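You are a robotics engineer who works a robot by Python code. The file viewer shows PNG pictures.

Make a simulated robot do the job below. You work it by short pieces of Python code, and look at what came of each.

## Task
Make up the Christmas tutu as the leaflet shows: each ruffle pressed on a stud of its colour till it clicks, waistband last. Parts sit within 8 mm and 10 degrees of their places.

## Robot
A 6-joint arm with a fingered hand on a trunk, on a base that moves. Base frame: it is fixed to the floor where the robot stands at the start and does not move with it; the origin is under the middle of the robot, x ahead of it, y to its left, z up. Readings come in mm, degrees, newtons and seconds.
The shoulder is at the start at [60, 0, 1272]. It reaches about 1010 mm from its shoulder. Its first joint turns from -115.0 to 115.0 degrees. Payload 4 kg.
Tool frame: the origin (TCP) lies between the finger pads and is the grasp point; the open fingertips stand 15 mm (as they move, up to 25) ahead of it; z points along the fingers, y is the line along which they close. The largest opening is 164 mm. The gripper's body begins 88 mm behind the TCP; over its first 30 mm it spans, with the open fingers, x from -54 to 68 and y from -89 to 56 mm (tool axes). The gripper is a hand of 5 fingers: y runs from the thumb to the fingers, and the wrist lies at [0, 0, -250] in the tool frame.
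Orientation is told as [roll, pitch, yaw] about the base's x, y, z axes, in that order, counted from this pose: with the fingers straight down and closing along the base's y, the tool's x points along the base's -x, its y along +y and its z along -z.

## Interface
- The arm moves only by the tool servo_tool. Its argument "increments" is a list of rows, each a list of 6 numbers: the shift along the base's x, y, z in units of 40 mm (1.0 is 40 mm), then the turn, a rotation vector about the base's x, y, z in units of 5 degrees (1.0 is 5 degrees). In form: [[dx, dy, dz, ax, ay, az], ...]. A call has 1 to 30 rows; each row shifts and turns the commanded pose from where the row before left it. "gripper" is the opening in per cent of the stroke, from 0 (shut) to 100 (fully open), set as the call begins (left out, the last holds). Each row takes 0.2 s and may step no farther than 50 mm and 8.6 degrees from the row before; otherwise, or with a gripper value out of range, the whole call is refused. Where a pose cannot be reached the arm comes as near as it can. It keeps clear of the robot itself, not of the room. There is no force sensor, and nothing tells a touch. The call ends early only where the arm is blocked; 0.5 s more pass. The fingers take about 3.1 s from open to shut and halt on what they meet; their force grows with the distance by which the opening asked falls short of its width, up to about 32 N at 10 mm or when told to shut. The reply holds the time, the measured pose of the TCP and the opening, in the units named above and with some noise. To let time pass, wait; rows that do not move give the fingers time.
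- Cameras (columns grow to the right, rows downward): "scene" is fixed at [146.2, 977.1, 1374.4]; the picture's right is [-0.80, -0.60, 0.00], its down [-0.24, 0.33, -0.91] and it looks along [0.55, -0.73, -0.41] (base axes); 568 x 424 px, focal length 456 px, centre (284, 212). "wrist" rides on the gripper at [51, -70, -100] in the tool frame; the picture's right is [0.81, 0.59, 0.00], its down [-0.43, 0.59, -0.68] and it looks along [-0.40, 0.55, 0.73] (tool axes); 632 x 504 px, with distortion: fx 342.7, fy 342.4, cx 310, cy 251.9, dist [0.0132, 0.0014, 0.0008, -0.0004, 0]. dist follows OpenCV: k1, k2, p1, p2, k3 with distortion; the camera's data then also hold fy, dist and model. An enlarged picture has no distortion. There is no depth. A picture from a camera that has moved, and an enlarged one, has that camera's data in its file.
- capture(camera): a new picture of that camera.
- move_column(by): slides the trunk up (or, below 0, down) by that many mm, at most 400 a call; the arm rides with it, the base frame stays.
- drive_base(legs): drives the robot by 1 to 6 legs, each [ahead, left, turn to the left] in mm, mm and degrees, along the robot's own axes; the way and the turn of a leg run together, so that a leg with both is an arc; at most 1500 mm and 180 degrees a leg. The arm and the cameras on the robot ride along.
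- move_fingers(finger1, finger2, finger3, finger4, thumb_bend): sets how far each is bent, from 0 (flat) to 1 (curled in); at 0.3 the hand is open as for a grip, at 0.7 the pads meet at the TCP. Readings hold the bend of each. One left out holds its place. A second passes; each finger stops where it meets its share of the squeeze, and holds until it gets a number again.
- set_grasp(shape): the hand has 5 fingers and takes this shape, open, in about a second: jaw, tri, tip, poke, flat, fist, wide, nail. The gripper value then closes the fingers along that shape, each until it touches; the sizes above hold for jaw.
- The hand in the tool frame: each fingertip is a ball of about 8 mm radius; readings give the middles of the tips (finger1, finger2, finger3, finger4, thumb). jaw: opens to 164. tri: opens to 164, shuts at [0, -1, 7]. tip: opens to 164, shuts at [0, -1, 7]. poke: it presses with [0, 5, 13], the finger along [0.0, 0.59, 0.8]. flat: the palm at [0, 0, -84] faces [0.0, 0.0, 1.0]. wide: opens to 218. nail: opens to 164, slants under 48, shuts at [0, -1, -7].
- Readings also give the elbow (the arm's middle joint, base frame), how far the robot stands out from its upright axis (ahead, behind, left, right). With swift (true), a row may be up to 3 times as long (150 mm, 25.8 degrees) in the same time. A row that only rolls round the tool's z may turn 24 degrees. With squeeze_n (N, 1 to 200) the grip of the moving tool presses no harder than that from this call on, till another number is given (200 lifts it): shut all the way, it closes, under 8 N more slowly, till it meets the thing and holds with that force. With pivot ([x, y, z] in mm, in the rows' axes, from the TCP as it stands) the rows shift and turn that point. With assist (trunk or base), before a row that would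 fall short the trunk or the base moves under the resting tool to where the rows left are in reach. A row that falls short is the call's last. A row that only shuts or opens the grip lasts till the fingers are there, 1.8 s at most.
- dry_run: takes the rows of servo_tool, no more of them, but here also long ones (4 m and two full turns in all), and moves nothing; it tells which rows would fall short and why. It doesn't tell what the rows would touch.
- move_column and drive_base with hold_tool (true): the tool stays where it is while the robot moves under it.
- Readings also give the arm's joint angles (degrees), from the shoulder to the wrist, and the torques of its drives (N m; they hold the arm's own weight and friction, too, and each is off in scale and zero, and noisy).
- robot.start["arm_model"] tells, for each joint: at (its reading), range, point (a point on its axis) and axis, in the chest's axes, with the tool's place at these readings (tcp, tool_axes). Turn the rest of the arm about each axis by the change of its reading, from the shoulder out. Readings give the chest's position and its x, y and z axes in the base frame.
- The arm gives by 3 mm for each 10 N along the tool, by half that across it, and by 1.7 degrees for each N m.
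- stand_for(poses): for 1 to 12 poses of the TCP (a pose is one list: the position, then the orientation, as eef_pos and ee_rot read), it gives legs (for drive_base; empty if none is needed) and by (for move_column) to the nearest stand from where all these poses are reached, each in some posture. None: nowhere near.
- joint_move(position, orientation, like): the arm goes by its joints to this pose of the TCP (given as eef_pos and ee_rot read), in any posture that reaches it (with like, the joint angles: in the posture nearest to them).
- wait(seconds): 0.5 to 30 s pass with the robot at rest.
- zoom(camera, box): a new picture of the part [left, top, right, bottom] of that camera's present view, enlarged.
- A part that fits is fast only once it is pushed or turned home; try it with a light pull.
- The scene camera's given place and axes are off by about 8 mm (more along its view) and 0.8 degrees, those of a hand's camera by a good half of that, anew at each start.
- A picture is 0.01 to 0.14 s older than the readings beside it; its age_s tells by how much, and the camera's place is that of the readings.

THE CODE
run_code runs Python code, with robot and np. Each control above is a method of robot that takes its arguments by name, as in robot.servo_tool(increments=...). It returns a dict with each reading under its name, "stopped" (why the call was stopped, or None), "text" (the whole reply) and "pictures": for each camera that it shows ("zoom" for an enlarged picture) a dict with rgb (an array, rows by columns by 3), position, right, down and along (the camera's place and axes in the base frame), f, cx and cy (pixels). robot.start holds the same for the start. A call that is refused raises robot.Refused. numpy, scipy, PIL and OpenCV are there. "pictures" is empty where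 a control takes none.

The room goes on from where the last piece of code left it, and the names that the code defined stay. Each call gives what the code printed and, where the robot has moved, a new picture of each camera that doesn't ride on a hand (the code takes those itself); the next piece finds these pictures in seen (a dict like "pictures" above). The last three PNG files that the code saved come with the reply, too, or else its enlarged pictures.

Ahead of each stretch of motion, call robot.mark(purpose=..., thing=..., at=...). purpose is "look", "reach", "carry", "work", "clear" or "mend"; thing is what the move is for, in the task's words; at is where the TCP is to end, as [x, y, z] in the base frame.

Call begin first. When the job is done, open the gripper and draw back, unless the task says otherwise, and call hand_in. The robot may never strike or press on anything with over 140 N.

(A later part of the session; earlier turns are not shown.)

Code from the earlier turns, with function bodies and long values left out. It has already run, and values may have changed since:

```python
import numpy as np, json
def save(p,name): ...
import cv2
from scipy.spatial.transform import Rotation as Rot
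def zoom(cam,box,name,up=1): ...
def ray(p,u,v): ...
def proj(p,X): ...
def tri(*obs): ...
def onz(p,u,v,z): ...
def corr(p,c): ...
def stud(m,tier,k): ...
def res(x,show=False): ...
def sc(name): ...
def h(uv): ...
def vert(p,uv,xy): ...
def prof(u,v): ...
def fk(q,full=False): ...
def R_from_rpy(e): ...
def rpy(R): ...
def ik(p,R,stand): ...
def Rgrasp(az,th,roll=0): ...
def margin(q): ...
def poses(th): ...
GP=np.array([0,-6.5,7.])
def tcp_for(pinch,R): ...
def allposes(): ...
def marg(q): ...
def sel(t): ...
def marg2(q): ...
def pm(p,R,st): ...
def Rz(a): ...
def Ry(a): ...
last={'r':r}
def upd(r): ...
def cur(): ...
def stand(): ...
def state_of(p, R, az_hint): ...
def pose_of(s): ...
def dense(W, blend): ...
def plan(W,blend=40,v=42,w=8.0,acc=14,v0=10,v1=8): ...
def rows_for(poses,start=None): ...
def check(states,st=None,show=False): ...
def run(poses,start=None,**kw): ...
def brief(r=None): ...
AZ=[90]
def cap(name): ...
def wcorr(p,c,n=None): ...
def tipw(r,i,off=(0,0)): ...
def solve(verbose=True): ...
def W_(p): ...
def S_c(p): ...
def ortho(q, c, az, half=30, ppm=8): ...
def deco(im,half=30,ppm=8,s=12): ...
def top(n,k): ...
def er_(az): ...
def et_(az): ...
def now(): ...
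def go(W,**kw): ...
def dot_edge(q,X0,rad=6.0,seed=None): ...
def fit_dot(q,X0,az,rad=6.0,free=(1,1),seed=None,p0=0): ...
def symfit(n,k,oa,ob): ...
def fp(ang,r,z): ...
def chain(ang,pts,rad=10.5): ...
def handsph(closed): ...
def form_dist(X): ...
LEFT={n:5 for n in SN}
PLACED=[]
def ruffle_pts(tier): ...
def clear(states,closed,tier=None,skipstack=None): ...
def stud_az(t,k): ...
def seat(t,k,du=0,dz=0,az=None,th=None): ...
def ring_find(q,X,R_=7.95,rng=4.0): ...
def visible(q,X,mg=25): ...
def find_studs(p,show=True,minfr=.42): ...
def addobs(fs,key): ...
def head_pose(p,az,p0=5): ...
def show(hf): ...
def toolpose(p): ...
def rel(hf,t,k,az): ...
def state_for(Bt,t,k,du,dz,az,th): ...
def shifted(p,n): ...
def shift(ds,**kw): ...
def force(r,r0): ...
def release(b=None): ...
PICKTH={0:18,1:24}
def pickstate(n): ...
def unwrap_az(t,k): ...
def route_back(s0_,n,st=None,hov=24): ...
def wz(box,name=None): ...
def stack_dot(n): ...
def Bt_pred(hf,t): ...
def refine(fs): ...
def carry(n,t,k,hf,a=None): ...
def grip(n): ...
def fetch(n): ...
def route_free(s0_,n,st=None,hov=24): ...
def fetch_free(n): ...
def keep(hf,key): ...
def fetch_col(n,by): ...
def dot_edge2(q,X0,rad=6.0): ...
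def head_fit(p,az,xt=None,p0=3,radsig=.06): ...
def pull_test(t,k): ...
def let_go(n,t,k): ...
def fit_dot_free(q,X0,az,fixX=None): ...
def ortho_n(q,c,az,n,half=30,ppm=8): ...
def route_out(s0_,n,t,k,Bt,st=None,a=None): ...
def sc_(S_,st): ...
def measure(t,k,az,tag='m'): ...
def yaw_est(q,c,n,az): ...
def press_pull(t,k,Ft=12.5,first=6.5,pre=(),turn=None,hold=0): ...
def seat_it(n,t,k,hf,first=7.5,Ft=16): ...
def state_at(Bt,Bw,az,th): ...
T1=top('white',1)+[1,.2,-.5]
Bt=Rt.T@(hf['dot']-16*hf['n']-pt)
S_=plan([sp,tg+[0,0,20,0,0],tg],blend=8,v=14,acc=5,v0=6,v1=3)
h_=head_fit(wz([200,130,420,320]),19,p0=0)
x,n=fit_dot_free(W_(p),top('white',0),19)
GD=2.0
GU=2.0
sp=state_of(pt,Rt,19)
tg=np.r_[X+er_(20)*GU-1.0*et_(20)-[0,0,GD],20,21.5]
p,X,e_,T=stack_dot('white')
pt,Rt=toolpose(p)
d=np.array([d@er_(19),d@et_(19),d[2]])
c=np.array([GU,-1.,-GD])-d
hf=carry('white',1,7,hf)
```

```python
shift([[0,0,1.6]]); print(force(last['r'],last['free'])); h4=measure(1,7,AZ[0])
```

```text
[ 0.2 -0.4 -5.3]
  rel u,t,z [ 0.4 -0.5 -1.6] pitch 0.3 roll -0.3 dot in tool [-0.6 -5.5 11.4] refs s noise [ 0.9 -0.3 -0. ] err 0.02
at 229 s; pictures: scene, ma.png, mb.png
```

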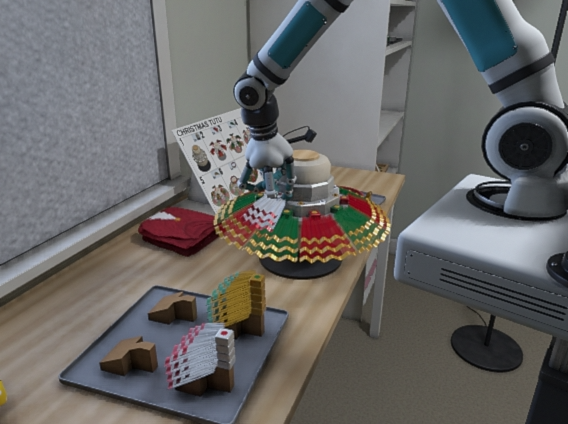

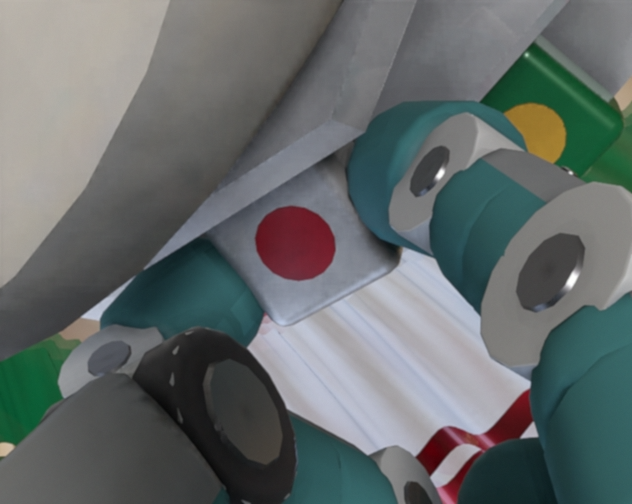

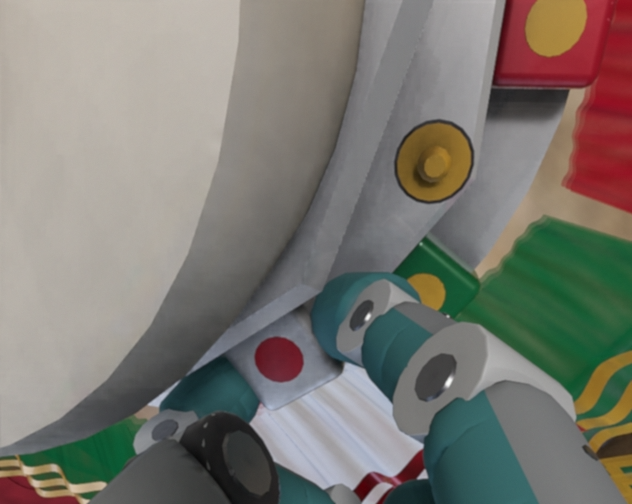

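```python
def grip(n):
    p,X,e_,T=stack_dot(n); pt,Rt=toolpose(p); pin=pt+Rt@GP
    yw=yaw_est(W_(p),X,np.array([0,0,1.]),19)
    print('pick',n,5-LEFT[n],'dot-model',X-T,'err %.2f'%e_,'yaw',np.round(yw,1))
    assert e_<.08 and np.linalg.norm(X-T)<5.5
    d=X+er_(19)*GU-1.0*et_(19)-[0,0,GD-.3]-pin
    shift([np.r_[d[:2]*a,d[2]*b] for a,b in zip([.55,.45,0,0],[.3,.35,.22,.13])])
    p,X,e_,T=stack_dot(n); pt,Rt=toolpose(p); d=pt+Rt@GP-X; d=np.array([d@er_(19),d@et_(19),d[2]]); print(' pinch rel dot',d)
    c=np.array([GU,-1.0,-GD])-d
    if abs(c[0])>2.2 or abs(c[1])>3 or abs(c[2])>1.0: print(' correcting',c); shift([c[0]*er_(19)+c[1]*et_(19)+[0,0,c[2]]])
    last['pre']=now()
    r=upd(robot.move_fingers(finger1=.7,finger4=.7)); tp=np.array(r['fingertips'])[[0,3]]
    hf=head_fit(wz([200,130,420,320],'g'),19,p0=0); print(' tips',tp.ravel(),'dot in tool',hf['tool'],'pitch %.1f'%hf['pitch'])
    assert 31<tp[0,0]-tp[1,0]<40 and 7.4<hf['tool'][2]<11.5
    LEFT[n]-=1; return hf
def press_pull(t,k,Ft=12.5,first=6.5,pre=(),turn=None,hold=0):
    az=AZ[0]; r0=last['free']; ds=list(pre)+[[0,0,-first/2]]*2+[[0,0,0]]*hold
    rows=[[float(a)/40 for a in d]+[0.,0.,0.] for d in ds]
    if turn is not None:
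        rv,B=turn; arm=cur()[0]-B; dp=Rot.from_rotvec(np.radians(rv)).apply(arm)-arm
        for i in(0,1): rows[i]=[float(v) for v in np.array(rows[i])+.5*np.r_[dp/40,np.array(rv)/5]]
    upd(robot.servo_tool(increments=rows)); tot=first; F=force(last['r'],r0); print(' press F',F)
    while F[2]<Ft-2 and tot<14:
        d=float(np.clip((Ft-F[2])/2.2,1,3.5)); shift([[0,0,-d]]); tot+=d; F=force(last['r'],r0); print(' more',round(d,1),F)
    h2=measure(t,k,az)
    if h2['rel'][2]>2.8 or np.hypot(*h2['rel'][:2])>2.2: print(' NOT SEATED'); return False,h2
    up=min(F[2]/2.5,9)+5.6
    shift([[0,0,up/2]]*2); F2=force(last['r'],r0); print(' pull',round(up,1),F2); h3=measure(t,k,az)
    if F2[2]>-3 and h3['rel'][2]-h2['rel'][2]<1.8:
        shift([[0,0,1.6]]); F2=force(last['r'],r0); print(' pull more',F2); h3=measure(t,k,az)
    ok=h3['rel'][2]-h2['rel'][2]<1.8 and h3['rel'][2]<2.5 and F2[2]<-3
    print(' fast' if ok else ' DOUBTFUL'); return ok,h3
def seat_it(n,t,k,hf,first=8.5,Ft=13):
    az=AZ[0]; u,tt,z=hf['rel']; y=yaw_est(W_(hf['pic']),hf['dot'],hf['n'],az); dy=float(np.mean(y)) if abs(y[0]-y[1])<2 else float(min(y,key=abs))
    dy=float(np.clip(dy,-5,5)); dp=float(np.clip(hf['pitch'],-4,2)); print(' yaw',np.round(y,1))
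    robot.mark(purpose='work',thing=n+' ruffle',at=[float(v) for v in hf['tp'][0]-u*er_(az)-tt*et_(az)-[0,0,z]])
    assert abs(u)<9 and abs(tt)<6 and 7<z<18 and abs(hf['pitch'])<8
    lat=-(u+.1)*er_(az)-tt*et_(az); d1=z-8.5; d2=8.5
    rv=np.array([0,0,-dy*.9])-et_(az)*dp*.7
    return press_pull(t,k,Ft=Ft,first=first,hold=0,turn=(rv,hf['dot']-16*hf['n']),pre=[lat*.6-[0,0,d1*.5],lat*.4-[0,0,d1*.5],[0,0,-d2*.25],[0,0,-d2*.35],[0,0,-d2*.4]])
def let_go(n,t,k):
    robot.mark(purpose='clear',thing=n+' ruffle',at=[float(v) for v in cur()[0]+[0,0,30]])
    r=release(); PLACED.append((t,k%10)); print(' open tips',r['fingertips'][0],r['fingertips'][3])
    try:
        hf=measure(t,k,AZ[0])
    except RuntimeError: print('  (dot not found after release)'); return
    assert abs(hf['rel']).max()<2.8 and abs(hf['pitch'])<3
PICKTH[1]=22
let_go('white',1,7); fetch('white'); hf=grip('white'); hf=carry('white',1,9,hf)
```

```text
open tips [26.8, -9.3, 6.9] [-31.3, -9.4, 10.2]
  rel u,t,z [ 0.3 -0.5 -1.7] pitch 0.4 roll -0.1 dot in tool [-0.3 -5.5 13.5] refs s noise [1.4 0.7 0.1] err 0.02
 back 1010 {'hand-form': (47, 0), 'part-form': (999, 0), 'stack': (54, 28)} {'margin': array([ 71.,  40.,  37., 143.,  13., 105.]), 'minJ6': 49, 'step': array([ 4.,  3.,  2.,  4.,  4., 10.]), 'n': 15}
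pick white 1 dot-model [ 1.4 -0.5 -2.5] err 0.02 yaw [1.  2.2]
 pinch rel dot [ 2.1 -0.5 -2.3]
 tips [ 18.7  -5.9  12.1 -18.1  -7.1  11.8] dot in tool [ 0.3 -9.3  8.8] pitch 0.1
 route 1030 {'hand-form': (56, 51), 'part-form': (43, 51), 'stack': (38, 2)} {'margin': array([ 71.,  11.,   5., 139.,  14.,  12.]), 'minJ6': 18, 'step': array([ 6.,  6.,  3.,  7.,  5., 19.]), 'n': 25}
 arrived off [ 0.5 -1.1  1.  -0.1 -0.2]
  rel u,t,z [ 4.3  0.8 13.1] pitch 1.9 roll -0.6 dot in tool [ 0.9 -7.6  9.8] refs s noise [-0.   1.6  0. ] err 0.02
at 242 s; pictures: scene, g.png, ma.png, mb.png
```

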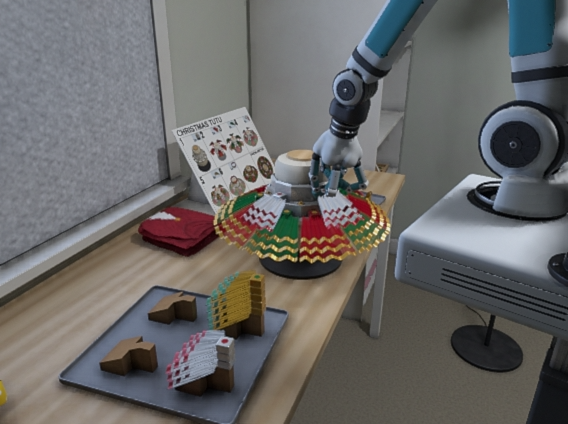

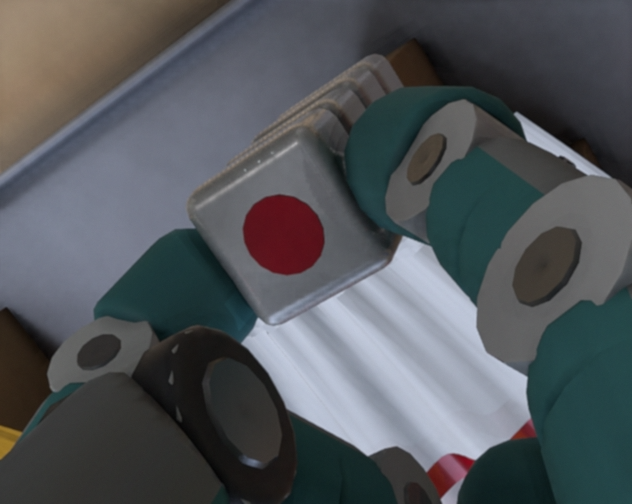

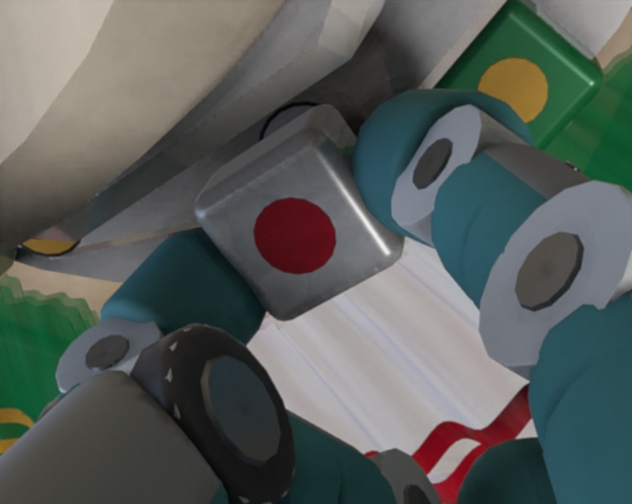

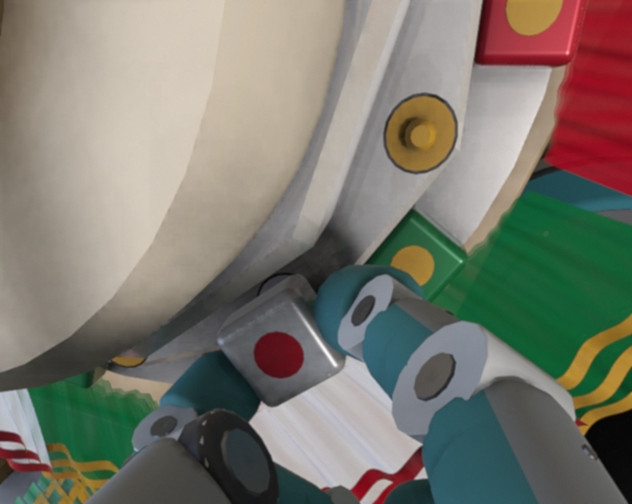

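```python
ok,h3=seat_it('white',1,9,hf)
if ok:
    let_go('white',1,9); fetch('white'); hf=grip('white'); hf=carry('white',1,1,hf)
```

```text
yaw [-0.8  0.8]
 press F [-1.3  0.2 14.5]
  rel u,t,z [ 0.2 -0.6 -1.3] pitch -0.1 roll -0.2 dot in tool [ 0.7 -8.1  8.2] refs s noise [0.  1.1 0. ] err 0.02
 pull 11.4 [ 1.1  0.7 -5.8]
  rel u,t,z [ 0.4 -0.5 -1.3] pitch 0.1 roll -0.2 dot in tool [ 0.8 -7.6 10.9] refs s noise [ 1.6  1.2 -0.1] err 0.02
 fast
 open tips [28.6, -8.4, 7.8] [-30.3, -9.8, 9.0]
  rel u,t,z [ 0.3 -0.4 -1.1] pitch 0.2 roll 0.0 dot in tool [ 0.9 -7.1 12.9] refs s noise [ 1.1  1.6 -0. ] err 0.02
 back 1010 {'hand-form': (51, 0), 'part-form': (999, 0), 'stack': (54, 47)} {'margin': array([ 71.,  14.,   5., 137.,  14.,  12.]), 'minJ6': 20, 'step': array([ 6.,  5.,  4.,  7.,  4., 19.]), 'n': 23}
pick white 2 dot-model [ 0.9  0.3 -1.2] err 0.02 yaw [0.8 2.5]
 pinch rel dot [ 1.4 -0.7 -1.7]
 tips [ 18.1  -4.8  12.4 -18.7  -5.   12.1] dot in tool [ 0.2 -8.   8.8] pitch 0.4
 route 1150 {'hand-form': (44, 61), 'part-form': (26, 61), 'stack': (41, 3)} {'margin': array([ 71.,  19.,  28., 138.,  10.,  91.]), 'minJ6': 42, 'step': array([5., 6., 3., 2., 5., 5.]), 'n': 29}
 arrived off [ 0.9 -1.1 -0.2  0.1  0.1]
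  rel u,t,z [ 5.4  1.  11.3] pitch 1.4 roll -0.2 dot in tool [ 1.  -6.7  9.2] refs s noise [ 0.2 -1.   0. ] err 0.03
at 259 s; pictures: scene, g.png, ma.png, mb.png
```

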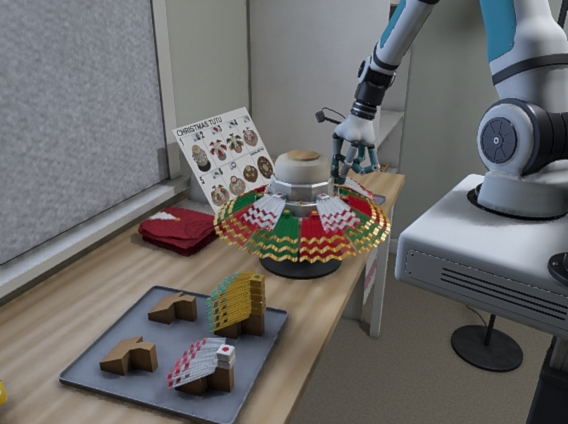

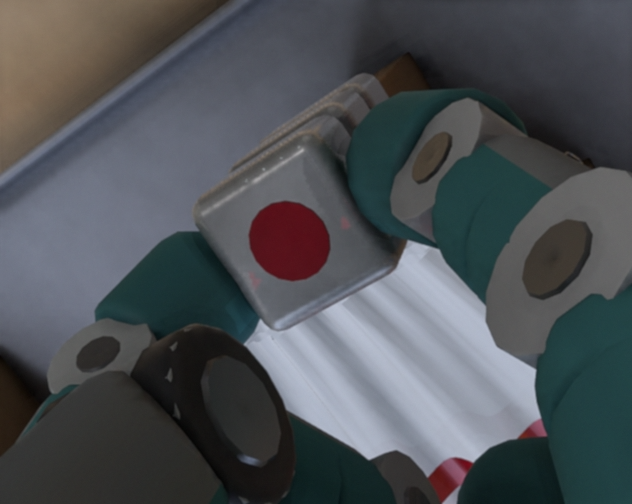

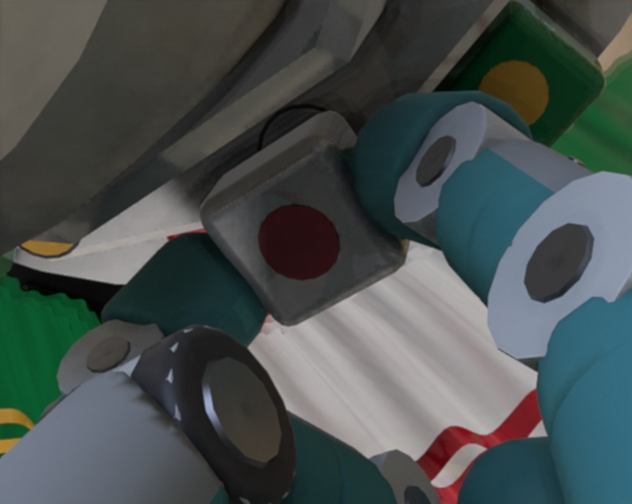

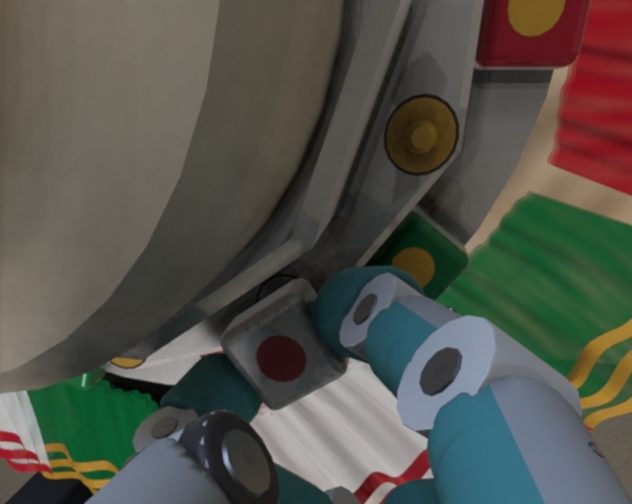

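```python
ok,h3=seat_it('white',1,1,hf)
if ok:
    let_go('white',1,1); upd(robot.move_column(by=185)); fetch_free('white'); hf=grip('white'); hf=carry('white',1,3,hf)
```

```text
yaw [-0.5 -1. ]
 press F [-3.4  0.2 14.7]
  rel u,t,z [ 0.2 -0.2 -0.7] pitch -0.2 roll -0.7 dot in tool [ 0.8 -7.3  7.3] refs s noise [-0.   0.4 -0. ] err 0.02
 pull 11.5 [-0.1  0.6 -5.4]
  rel u,t,z [ 0.  -0.2  0.5] pitch 0.2 roll -0.6 dot in tool [ 0.5 -5.4 10.8] refs s noise [-0.4 -0.1  0. ] err 0.02
 fast
 open tips [26.6, -9.2, 6.7] [-30.7, -10.2, 9.9]
  rel u,t,z [ 0.2 -0.1 -0.8] pitch 0.3 roll -0.4 dot in tool [ 0.1 -5.1 13.1] refs s noise [-0.6  0.2  0. ] err 0.02
 back 1010 {'hand-form': (80, 18), 'part-form': (999, 0), 'stack': (54, 51)} {'margin': array([ 71.,  37.,  22., 139.,  31.,  95.]), 'minJ6': 40, 'step': array([5., 6., 6., 2., 2., 5.]), 'n': 23}
pick white 3 dot-model [-0.2 -0.  -1.7] err 0.02 yaw [ 0.5 -0.5]
 pinch rel dot [ 2.  -1.3 -2.8]
 tips [ 17.4  -5.1  12.1 -16.9  -4.1  11.5] dot in tool [ 0.4 -8.7  8.2] pitch 0.5
 route 1150 {'hand-form': (44, 52), 'part-form': (26, 52), 'stack': (41, 4)} {'margin': array([ 71.,  50.,  37., 153.,  14., 145.]), 'minJ6': 47, 'step': array([5., 7., 7., 1., 4., 2.]), 'n': 25}
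 arrived off [ 0.9 -1.6  2.   0.3  0. ]
  rel u,t,z [ 6.8 -0.8 13.3] pitch -0.1 roll 0.4 dot in tool [ 0.5 -6.8  8.7] refs ssh noise [-0.9  0.6  1.9] err 0.02
at 279 s; pictures: scene, g.png, ma.png, mb.png
```

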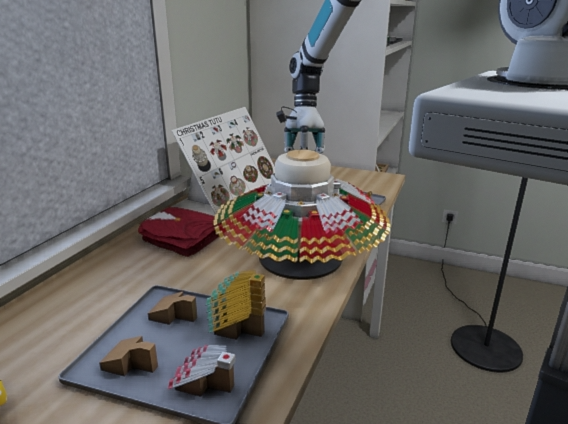

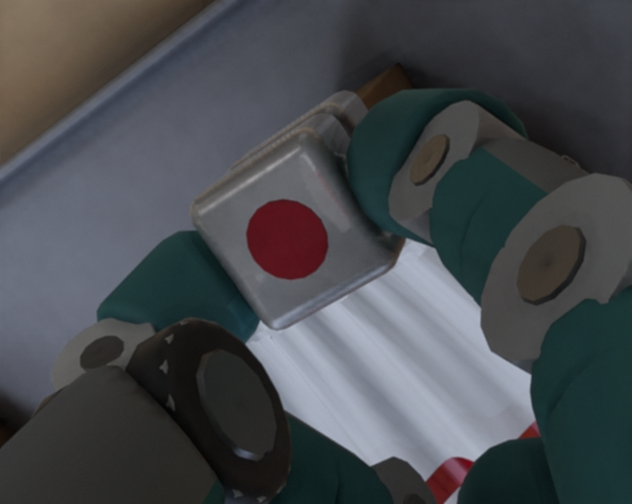

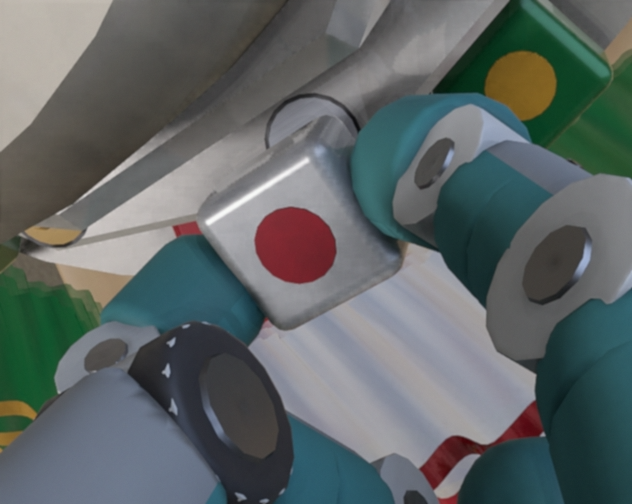

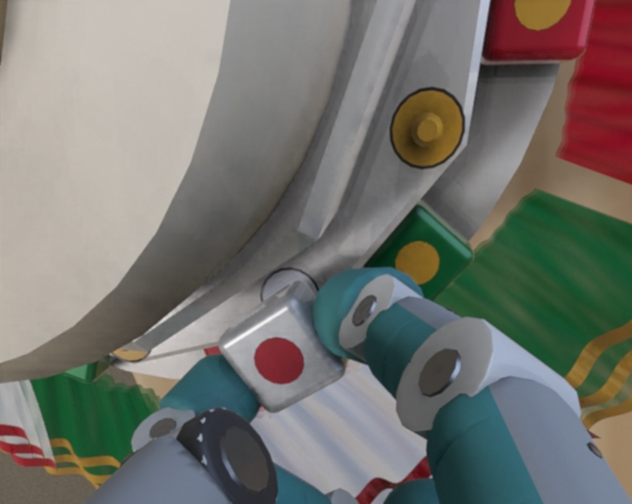

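```python
def rack_check(n):
    T=top(n,5-LEFT[n]); u,v=proj(S_c(robot.start['pictures']['scene']),T); q=S_c(robot.zoom(camera='scene',box=[int(u-47),int(v-35),int(u+47),int(v+35)])['pictures']['zoom'])
    try:
        c=cv2.fitEllipse(dot_edge(q,T).astype(np.float32))[0]; d=onz(q,*c,T[2])-T; print(' rack',n,round(d@er_(19),1),round(d@et_(19),1))
    except Exception as ex: print(' rack ?',ex)
rack_check('white')
ok,h3=seat_it('white',1,3,hf)
rack_check('white')
if ok:
    let_go('white',1,3); rack_check('white'); fetch('white'); hf=grip('white'); hf=carry('white',1,5,hf)
```

```text
rack white -0.7 0.7
 yaw [0.2 3.5]
 press F [-1.9 -2.4 15.2]
  rel u,t,z [ 0.1 -0.2 -0.8] pitch 0.2 roll -0.2 dot in tool [ 0.1 -7.7  7.4] refs s noise [ 0.2  0.6 -0. ] err 0.02
 pull 11.7 [ 0.5 -0.  -4.8]
  rel u,t,z [ 0.3 -0.2 -1.2] pitch 0.1 roll -0.2 dot in tool [ 0.4 -4.8  9.8] refs s noise [-1.1  0.4 -0.1] err 0.02
 fast
 rack white -0.7 0.7
 open tips [27.4, -8.6, 7.3] [-27.5, -8.9, 7.5]
  rel u,t,z [ 0.2 -0.3 -0.9] pitch 0.3 roll -0.1 dot in tool [ 0.6 -4.5 12. ] refs s noise [ 0.2 -0.6  0.1] err 0.02
 rack white -0.7 0.7
 back 1085 {'hand-form': (25, 12), 'part-form': (999, 0), 'stack': (54, 46)} {'margin': array([ 71.,  59.,  42., 153.,  18., 145.]), 'minJ6': 47, 'step': array([5., 5., 6., 0., 3., 2.]), 'n': 23}
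pick white 4 dot-model [-0.5  0.9 -1. ] err 0.02 yaw [0.5 0. ]
 pinch rel dot [ 2.1 -1.  -2.1]
 tips [ 18.4  -6.3  12.  -17.6  -4.9  11.9] dot in tool [ 0.3 -9.   8.7] pitch 0.4
 route 1030 {'hand-form': (32, 36), 'part-form': (28, 39), 'stack': (40, 5)} {'margin': array([ 71.,  65.,  45., 153.,  13., 155.]), 'minJ6': 47, 'step': array([5., 7., 7., 2., 3., 3.]), 'n': 20}
 arrived off [-1.2 -2.   0.5  0.3  0.1]
  rel u,t,z [ 3.6 -2.7 12.1] pitch 0.4 roll 0.1 dot in tool [ 0.3 -7.2  9.5] refs sh noise [-0.1 -0.4  0.1] err 0.02
at 296 s; pictures: scene, g.png, ma.png, mb.png
```

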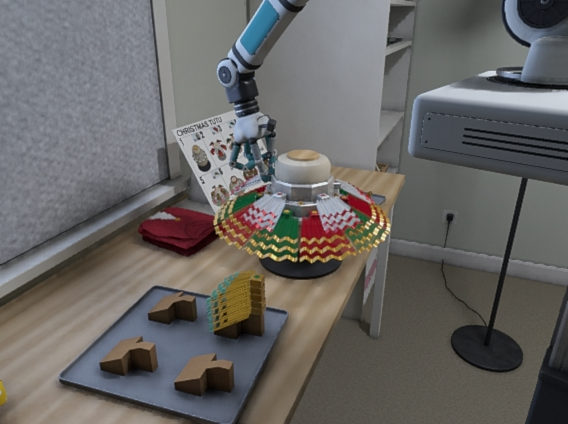

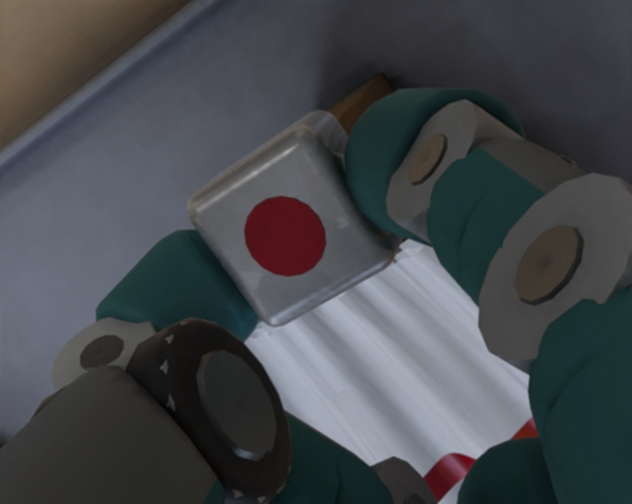

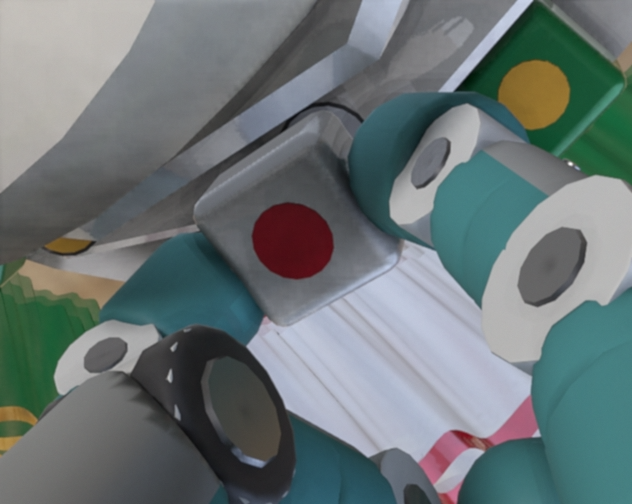

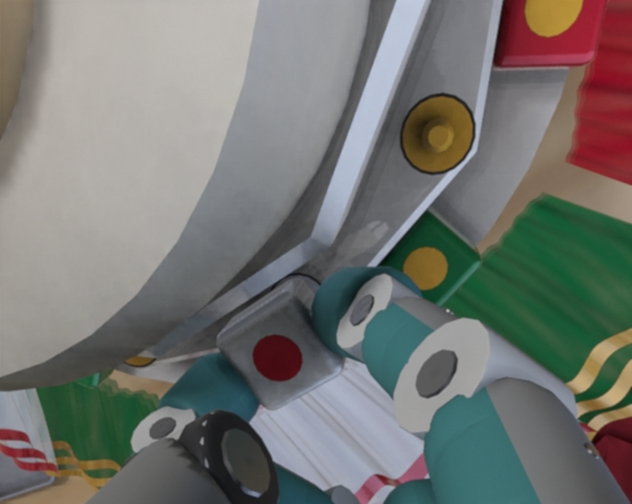

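```python
ok,h3=seat_it('white',1,5,hf)
if ok:
    let_go('white',1,5); rack_check('gold'); fetch('gold'); hf=grip('gold'); hf=carry('gold',1,6,hf)
```

```text
yaw [1.2 0.2]
 press F [ 0.8 -0.3 13.5]
  rel u,t,z [ 0.4 -0.4 -1.2] pitch 0.0 roll -0.2 dot in tool [ 0.3 -8.5  8.2] refs s noise [ 0.8 -0.1  0.1] err 0.02
 pull 11.0 [ 1.  -0.6 -3.6]
  rel u,t,z [ 0.4 -0.5 -1.5] pitch 0.1 roll -0.3 dot in tool [-0.6 -6.  10.4] refs s noise [ 0.6 -0.8  0. ] err 0.02
 fast
 open tips [28.4, -8.8, 7.4] [-29.7, -9.8, 8.8]
  rel u,t,z [ 0.3 -0.5 -1.3] pitch 0.3 roll -0.1 dot in tool [-0.8 -5.7 12.3] refs s noise [ 0.2 -0.8  0. ] err 0.02
 rack gold 1.4 0.2
 back 1055 {'hand-form': (15, 5), 'part-form': (999, 0), 'stack': (999, 0)} {'margin': array([ 86.,  67.,  46., 157.,  15., 155.]), 'minJ6': 45, 'step': array([4., 4., 7., 2., 3., 2.]), 'n': 15}
pick gold 0 dot-model [ 2.3  0.7 -1.6] err 0.02 yaw [0.8 0. ]
 pinch rel dot [ 1.8 -2.  -2.8]
 tips [ 18.8  -4.8  12.1 -18.2  -5.2  12.5] dot in tool [ 0.6 -9.1  7.6] pitch 0.6
 route 1030 {'hand-form': (46, 21), 'part-form': (41, 21), 'stack': (999, 0)} {'margin': array([ 87.,  64.,  41., 147.,  26., 135.]), 'minJ6': 44, 'step': array([3., 7., 5., 3., 3., 7.]), 'n': 14}
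 arrived off [0.6 0.4 1.4 0.4 0.1]
  rel u,t,z [ 5.5 -0.5 14.1] pitch 0.9 roll 0.5 dot in tool [ 0.6 -7.4  8.6] refs shh noise [0.6 0.3 0.8] err 0.02
at 309 s; pictures: scene, g.png, ma.png, mb.png
```

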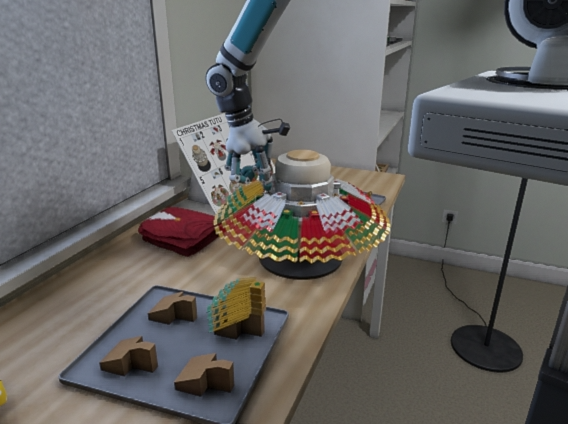

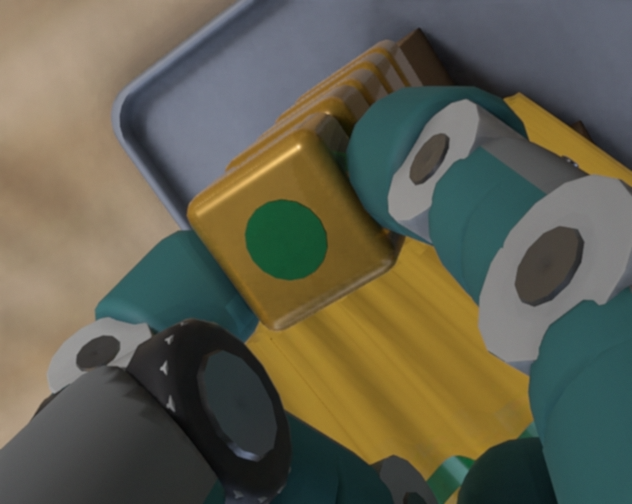

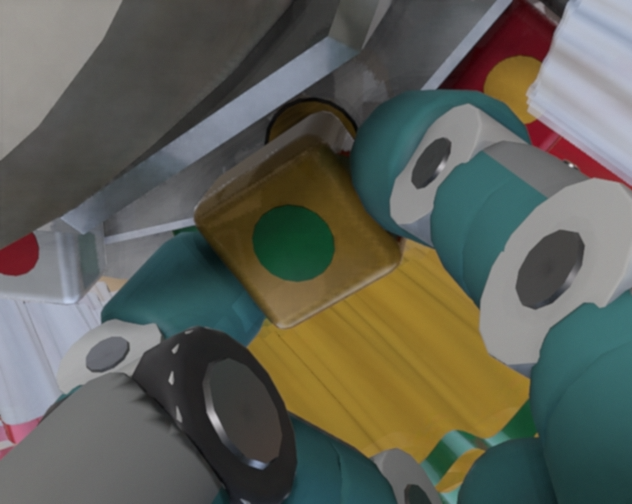

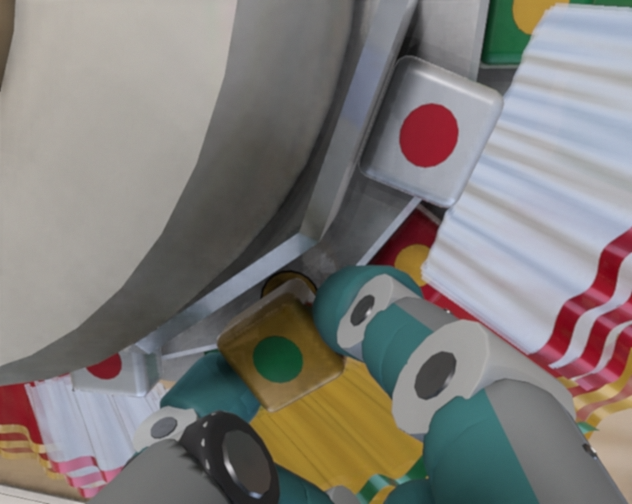

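```python
GD=1.7; OPEN=0.608
ok,h3=seat_it('gold',1,6,hf)
if ok:
    let_go('gold',1,6); fetch('gold'); print(last['r']['fingertips'][0],last['r']['fingertips'][3]); hf=grip('gold'); hf=carry('gold',1,4,hf)
```

```text
yaw [1.8 2.8]
 press F [-0.1  1.9 16.9]
  rel u,t,z [ 0.  -0.3 -1.1] pitch 0.5 roll -0.1 dot in tool [ 0.9 -8.2  7.7] refs h noise [ 0.2 -0.2 -0. ] err 0.02
 pull 12.4 [ 1.   0.7 -6.9]
  rel u,t,z [ 0.2 -0.3 -1.7] pitch 0.3 roll -0.3 dot in tool [ 0.7 -5.8  9.7] refs h noise [ 0.6 -0.2  0. ] err 0.02
 fast
 open tips [28.6, -8.9, 7.7] [-29.2, -8.6, 7.7]
  rel u,t,z [ 0.1 -0.3  0.2] pitch 0.4 roll -0.2 dot in tool [ 0.7 -5.2 12.1] refs h noise [ 0.3 -0.2  0. ] err 0.02
 back 1010 {'hand-form': (36, 0), 'part-form': (999, 0), 'stack': (999, 0)} {'margin': array([ 86.,  71.,  49., 148.,  28., 135.]), 'minJ6': 44, 'step': array([3., 4., 3., 4., 2., 7.]), 'n': 12}
[27.5, -9.8, 7.1] [-26.6, -8.9, 6.8]
pick gold 1 dot-model [ 1.6  0.8 -2.7] err 0.02 yaw [0.8 0. ]
 pinch rel dot [ 2.6 -1.2 -2.5]
 tips [ 18.1  -6.4  11.9 -17.2  -5.8  11.7] dot in tool [ 0.5 -9.4  8.3] pitch 0.5
 route 1105 {'hand-form': (34, 28), 'part-form': (22, 29), 'stack': (999, 0)} {'margin': array([ 87.,  58.,  39., 160.,  10., 167.]), 'minJ6': 44, 'step': array([5., 7., 9., 1., 4., 1.]), 'n': 18}
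 arrived off [ 0.4  0.8 -0.5 -0.  -0.2]
  rel u,t,z [ 5.  -0.7 12.1] pitch 0.2 roll -0.3 dot in tool [ 1.1 -7.8  9.1] refs sh noise [-0.3 -0.4  0.8] err 0.02
at 322 s; pictures: scene, g.png, ma.png, mb.png
```

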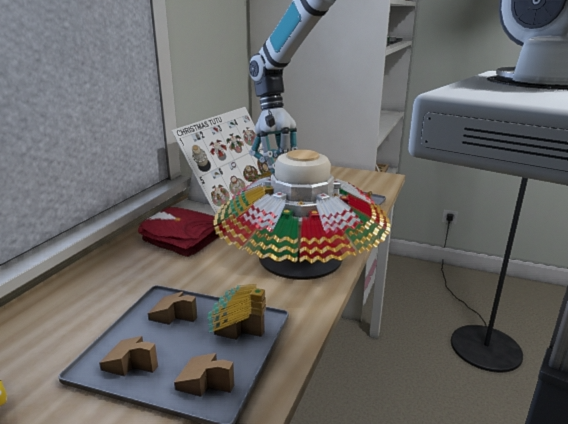

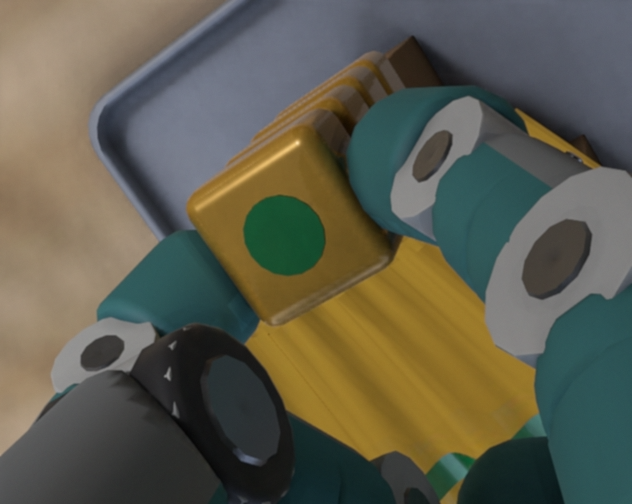

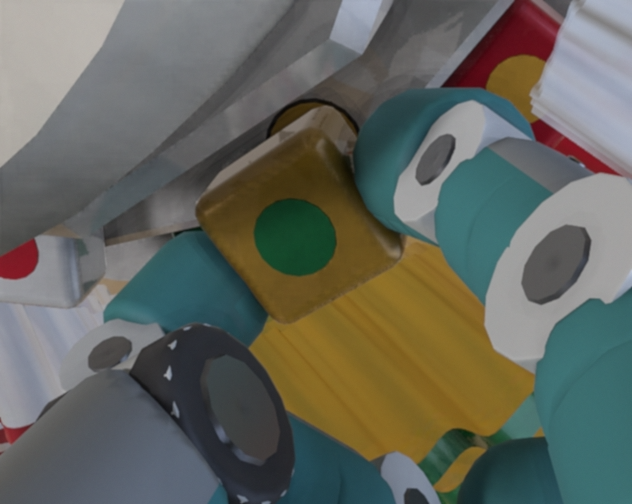

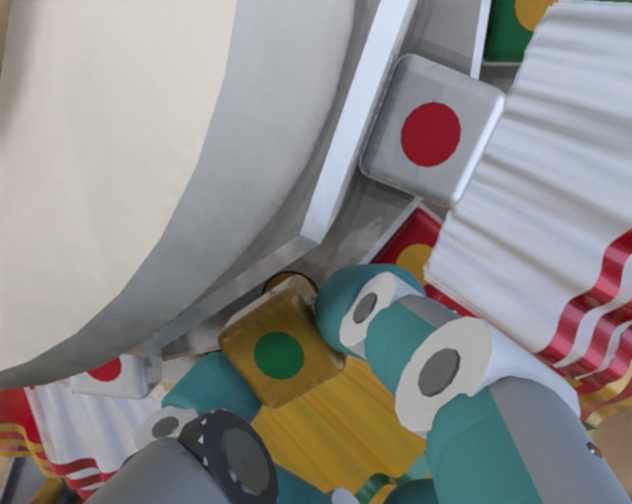

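```python
ok,h3=seat_it('gold',1,4,hf)
if ok:
    let_go('gold',1,4); fetch('gold'); hf=grip('gold'); hf=carry('gold',1,2,hf)
```

```text
yaw [1.  1.2]
 press F [ 0.  -2.  13.8]
  rel u,t,z [ 0.2 -0.6 -0.7] pitch 0.3 roll -0.5 dot in tool [ 0.8 -8.5  8. ] refs h noise [-0.2  1.2 -0.1] err 0.02
 pull 11.1 [ 0.9 -0.7 -5.1]
  rel u,t,z [ 0.3 -0.5 -1.4] pitch 0.3 roll -0.2 dot in tool [ 0.1 -5.6 10. ] refs h noise [-0.2  0.8 -0.1] err 0.02
 fast
 open tips [27.9, -8.6, 6.7] [-31.0, -9.9, 9.5]
  rel u,t,z [ 0.3 -0.4 -0.8] pitch 0.1 roll -0.1 dot in tool [-0.2 -4.8 12.4] refs h noise [-0.5 -0.7 -0. ] err 0.02
 back 1085 {'hand-form': (26, 7), 'part-form': (999, 0), 'stack': (999, 0)} {'margin': array([ 86.,  64.,  45., 160.,  11., 166.]), 'minJ6': 44, 'step': array([5., 5., 7., 1., 3., 1.]), 'n': 18}
pick gold 2 dot-model [ 1.3  1.6 -1.3] err 0.02 yaw [ 0.8 -0.2]
 pinch rel dot [ 2.4 -0.7 -2. ]
 tips [ 17.2  -5.6  11.6 -18.   -4.8  12.6] dot in tool [ 0.3 -9.1  8.7] pitch 0.4
 route 1150 {'hand-form': (45, 49), 'part-form': (26, 23), 'stack': (999, 0)} {'margin': array([ 80.,  49.,  35., 142.,  25., 125.]), 'minJ6': 43, 'step': array([5., 7., 5., 2., 4., 4.]), 'n': 24}
 arrived off [-0.3 -0.1 -0.9  0.3 -0.2]
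  rel u,t,z [ 4.5 -0.6 12.1] pitch 1.1 roll -0.1 dot in tool [ 1.7 -8.7  7.9] refs h noise [-0.2  0.3 -0. ] err 0.02
at 339 s; pictures: scene, g.png, ma.png, mb.png
```

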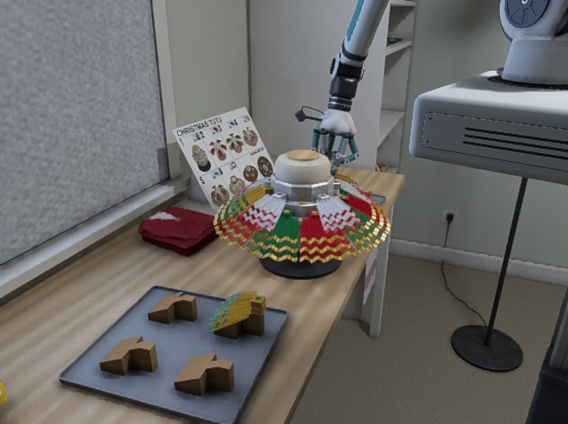

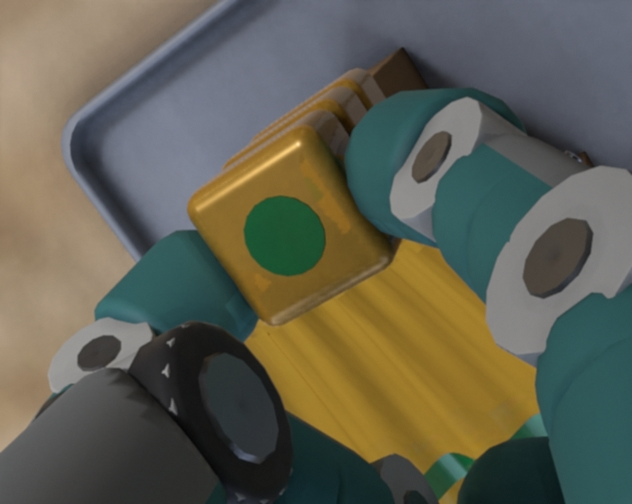

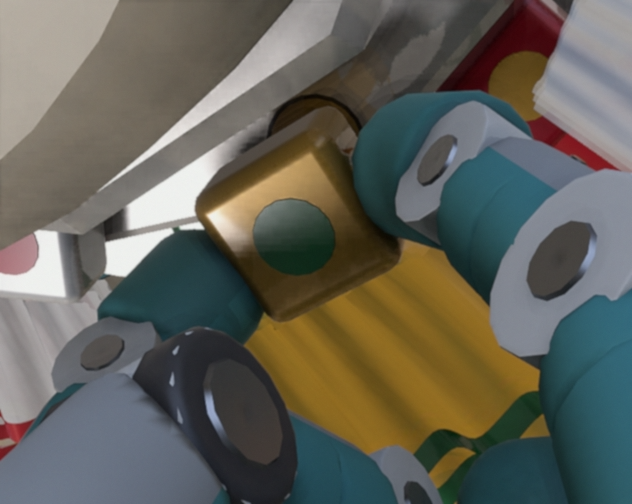

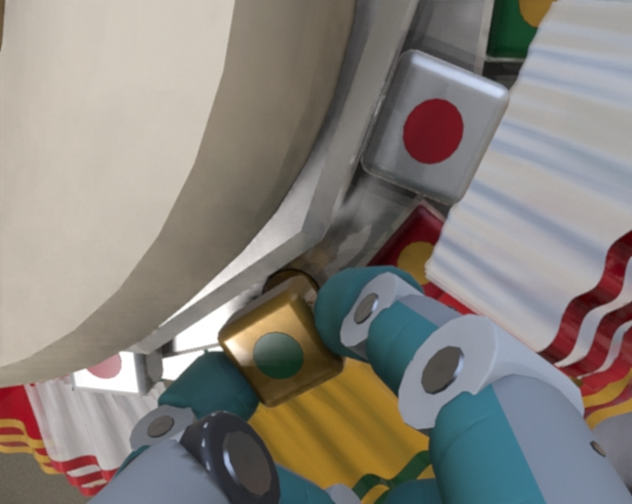

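```python
hf['rel']=hf['rel']+[.3,-.5,-1.0]   # glare makes the dot look a little nearer
ok,h3=seat_it('gold',1,2,hf)
if ok:
    let_go('gold',1,2); fetch_col('gold',-170); hf=grip('gold'); hf=carry('gold',1,8,hf); rack_check('gold')
```

```text
yaw [-1.2 -5. ]
 press F [-2.2 -0.4 11.4]
  rel u,t,z [-0.4  0.2  0.7] pitch 0.7 roll -0.2 dot in tool [ 1.  -9.   6.3] refs h noise [-0.1  0.1 -0. ] err 0.02
 pull 10.2 [-0.8 -0.8 -5.1]
  rel u,t,z [-0.3  0.3 -0.4] pitch 0.6 roll -0.2 dot in tool [ 0.8 -7.5  8.9] refs h noise [-0.3  0.3 -0. ] err 0.02
 fast
 open tips [27.5, -9.0, 6.8] [-28.5, -8.8, 7.7]
  rel u,t,z [-0.1  0.4  0.3] pitch -0.3 roll 0.4 dot in tool [ 0.8 -6.7 11.8] refs h noise [-1.1 -0.8  0.1] err 0.02
 back 1085 {'hand-form': (25, 17), 'part-form': (999, 0), 'stack': (999, 0)} {'margin': array([ 81.,  56.,  38., 143.,  27., 126.]), 'minJ6': 42, 'step': array([4., 4., 2., 1., 3., 4.]), 'n': 20}
 hover off [-1.4 -0.2 26.1  0.3  0.2]
pick gold 3 dot-model [ 1.  -0.  -3.5] err 0.02 yaw [ 0.  -0.5]
 pinch rel dot [ 2.7 -1.2 -1.9]
 tips [ 18.1  -5.1  11.7 -17.3  -4.8  12.2] dot in tool [ 0.3 -9.1  9.2] pitch 0.3
 route 1030 {'hand-form': (56, 40), 'part-form': (45, 40), 'stack': (999, 0)} {'margin': array([ 86.,  25.,  17., 134.,  17.,  77.]), 'minJ6': 31, 'step': array([ 3.,  6.,  3.,  3.,  5., 10.]), 'n': 21}
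 arrived off [-0.2 -0.8  0.3 -0.   0.1]
  rel u,t,z [ 4.2  1.  11.4] pitch 0.7 roll 0.5 dot in tool [ 0.3 -7.7  9.9] refs h noise [0.4 0.3 0. ] err 0.02
 rack gold -0.7 0.6
at 357 s; pictures: scene, g.png, ma.png, mb.png
```

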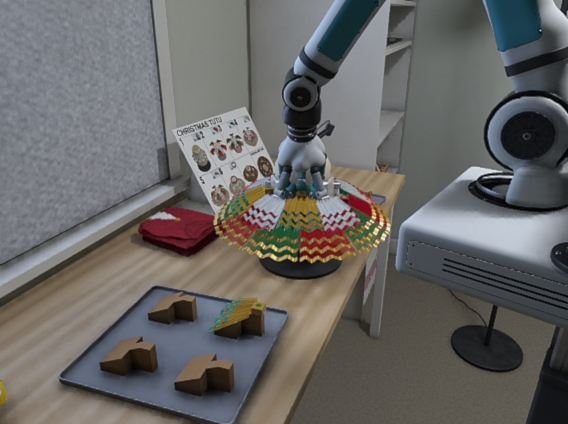

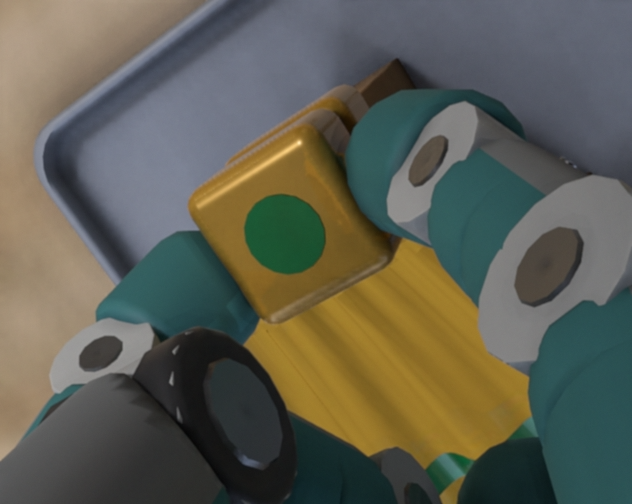

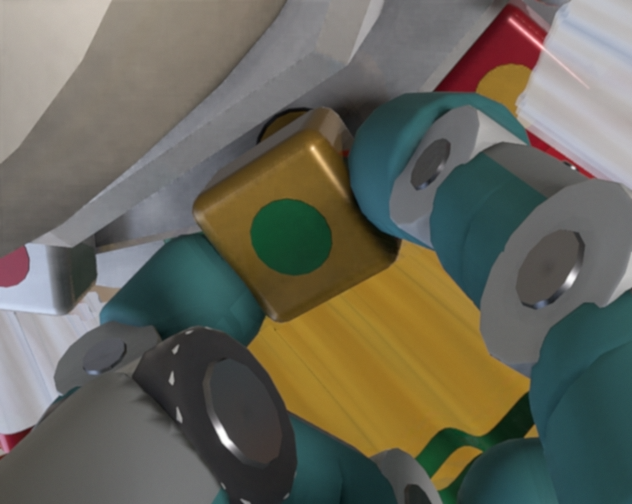

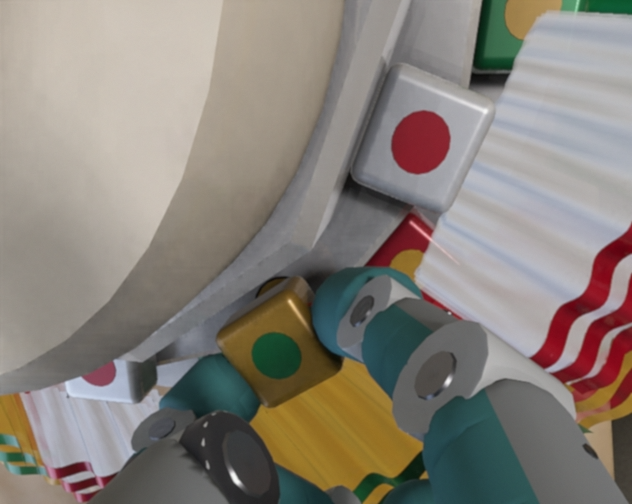

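```python
ok,h3=seat_it('gold',1,8,hf)
if ok:
    let_go('gold',1,8); rack_check('gold'); fetch('gold'); hf=grip('gold'); hf=carry('gold',1,0,hf)
```

```text
yaw [0.  1.8]
 press F [-2.1  0.2 13.8]
  rel u,t,z [ 0.3 -0.4 -1.4] pitch 0.3 roll -0.1 dot in tool [ 0.8 -8.4  7.8] refs h noise [ 1.1 -0.5 -0.1] err 0.02
 pull 11.1 [-0.3 -0.5 -5.7]
  rel u,t,z [ 0.2 -0.3  0. ] pitch 0.1 roll -0.1 dot in tool [ 1.1 -7.  10.9] refs h noise [0.9 0.6 0. ] err 0.02
 fast
 open tips [28.9, -9.0, 8.1] [-27.2, -8.7, 7.0]
  rel u,t,z [ 0.  -0.4 -0.9] pitch 0.3 roll -0.0 dot in tool [ 1.5 -6.7 13.1] refs h noise [-0.   1.4  0.1] err 0.02
 rack gold -0.7 0.6
 back 1010 {'hand-form': (51, 0), 'part-form': (999, 0), 'stack': (999, 0)} {'margin': array([ 86.,  28.,  18., 136.,  18.,  77.]), 'minJ6': 31, 'step': array([ 3.,  5.,  2.,  3.,  5., 11.]), 'n': 19}
pick gold 4 dot-model [-0.1  0.1 -1.3] err 0.02 yaw [0.8 0.2]
 pinch rel dot [ 2.  -1.4 -1.9]
 tips [ 17.   -5.6  11.7 -18.1  -6.   11.9] dot in tool [-0.1 -9.2  9.1] pitch 0.4
 route 1135 {'hand-form': (46, 74), 'part-form': (28, 74), 'stack': (999, 0)} {'margin': array([ 84.,  12.,  11., 135.,  13.,  51.]), 'minJ6': 23, 'step': array([3., 6., 2., 4., 7., 7.]), 'n': 33}
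 arrived off [-0.1  1.9 -1.6  0.2  0. ]
  rel u,t,z [ 4.3 -2.3  8.7] pitch 2.1 roll -0.2 dot in tool [-0.3 -8.   9.8] refs h noise [-0.2  1.  -0. ] err 0.02
at 376 s; pictures: scene, g.png, ma.png, mb.png
```

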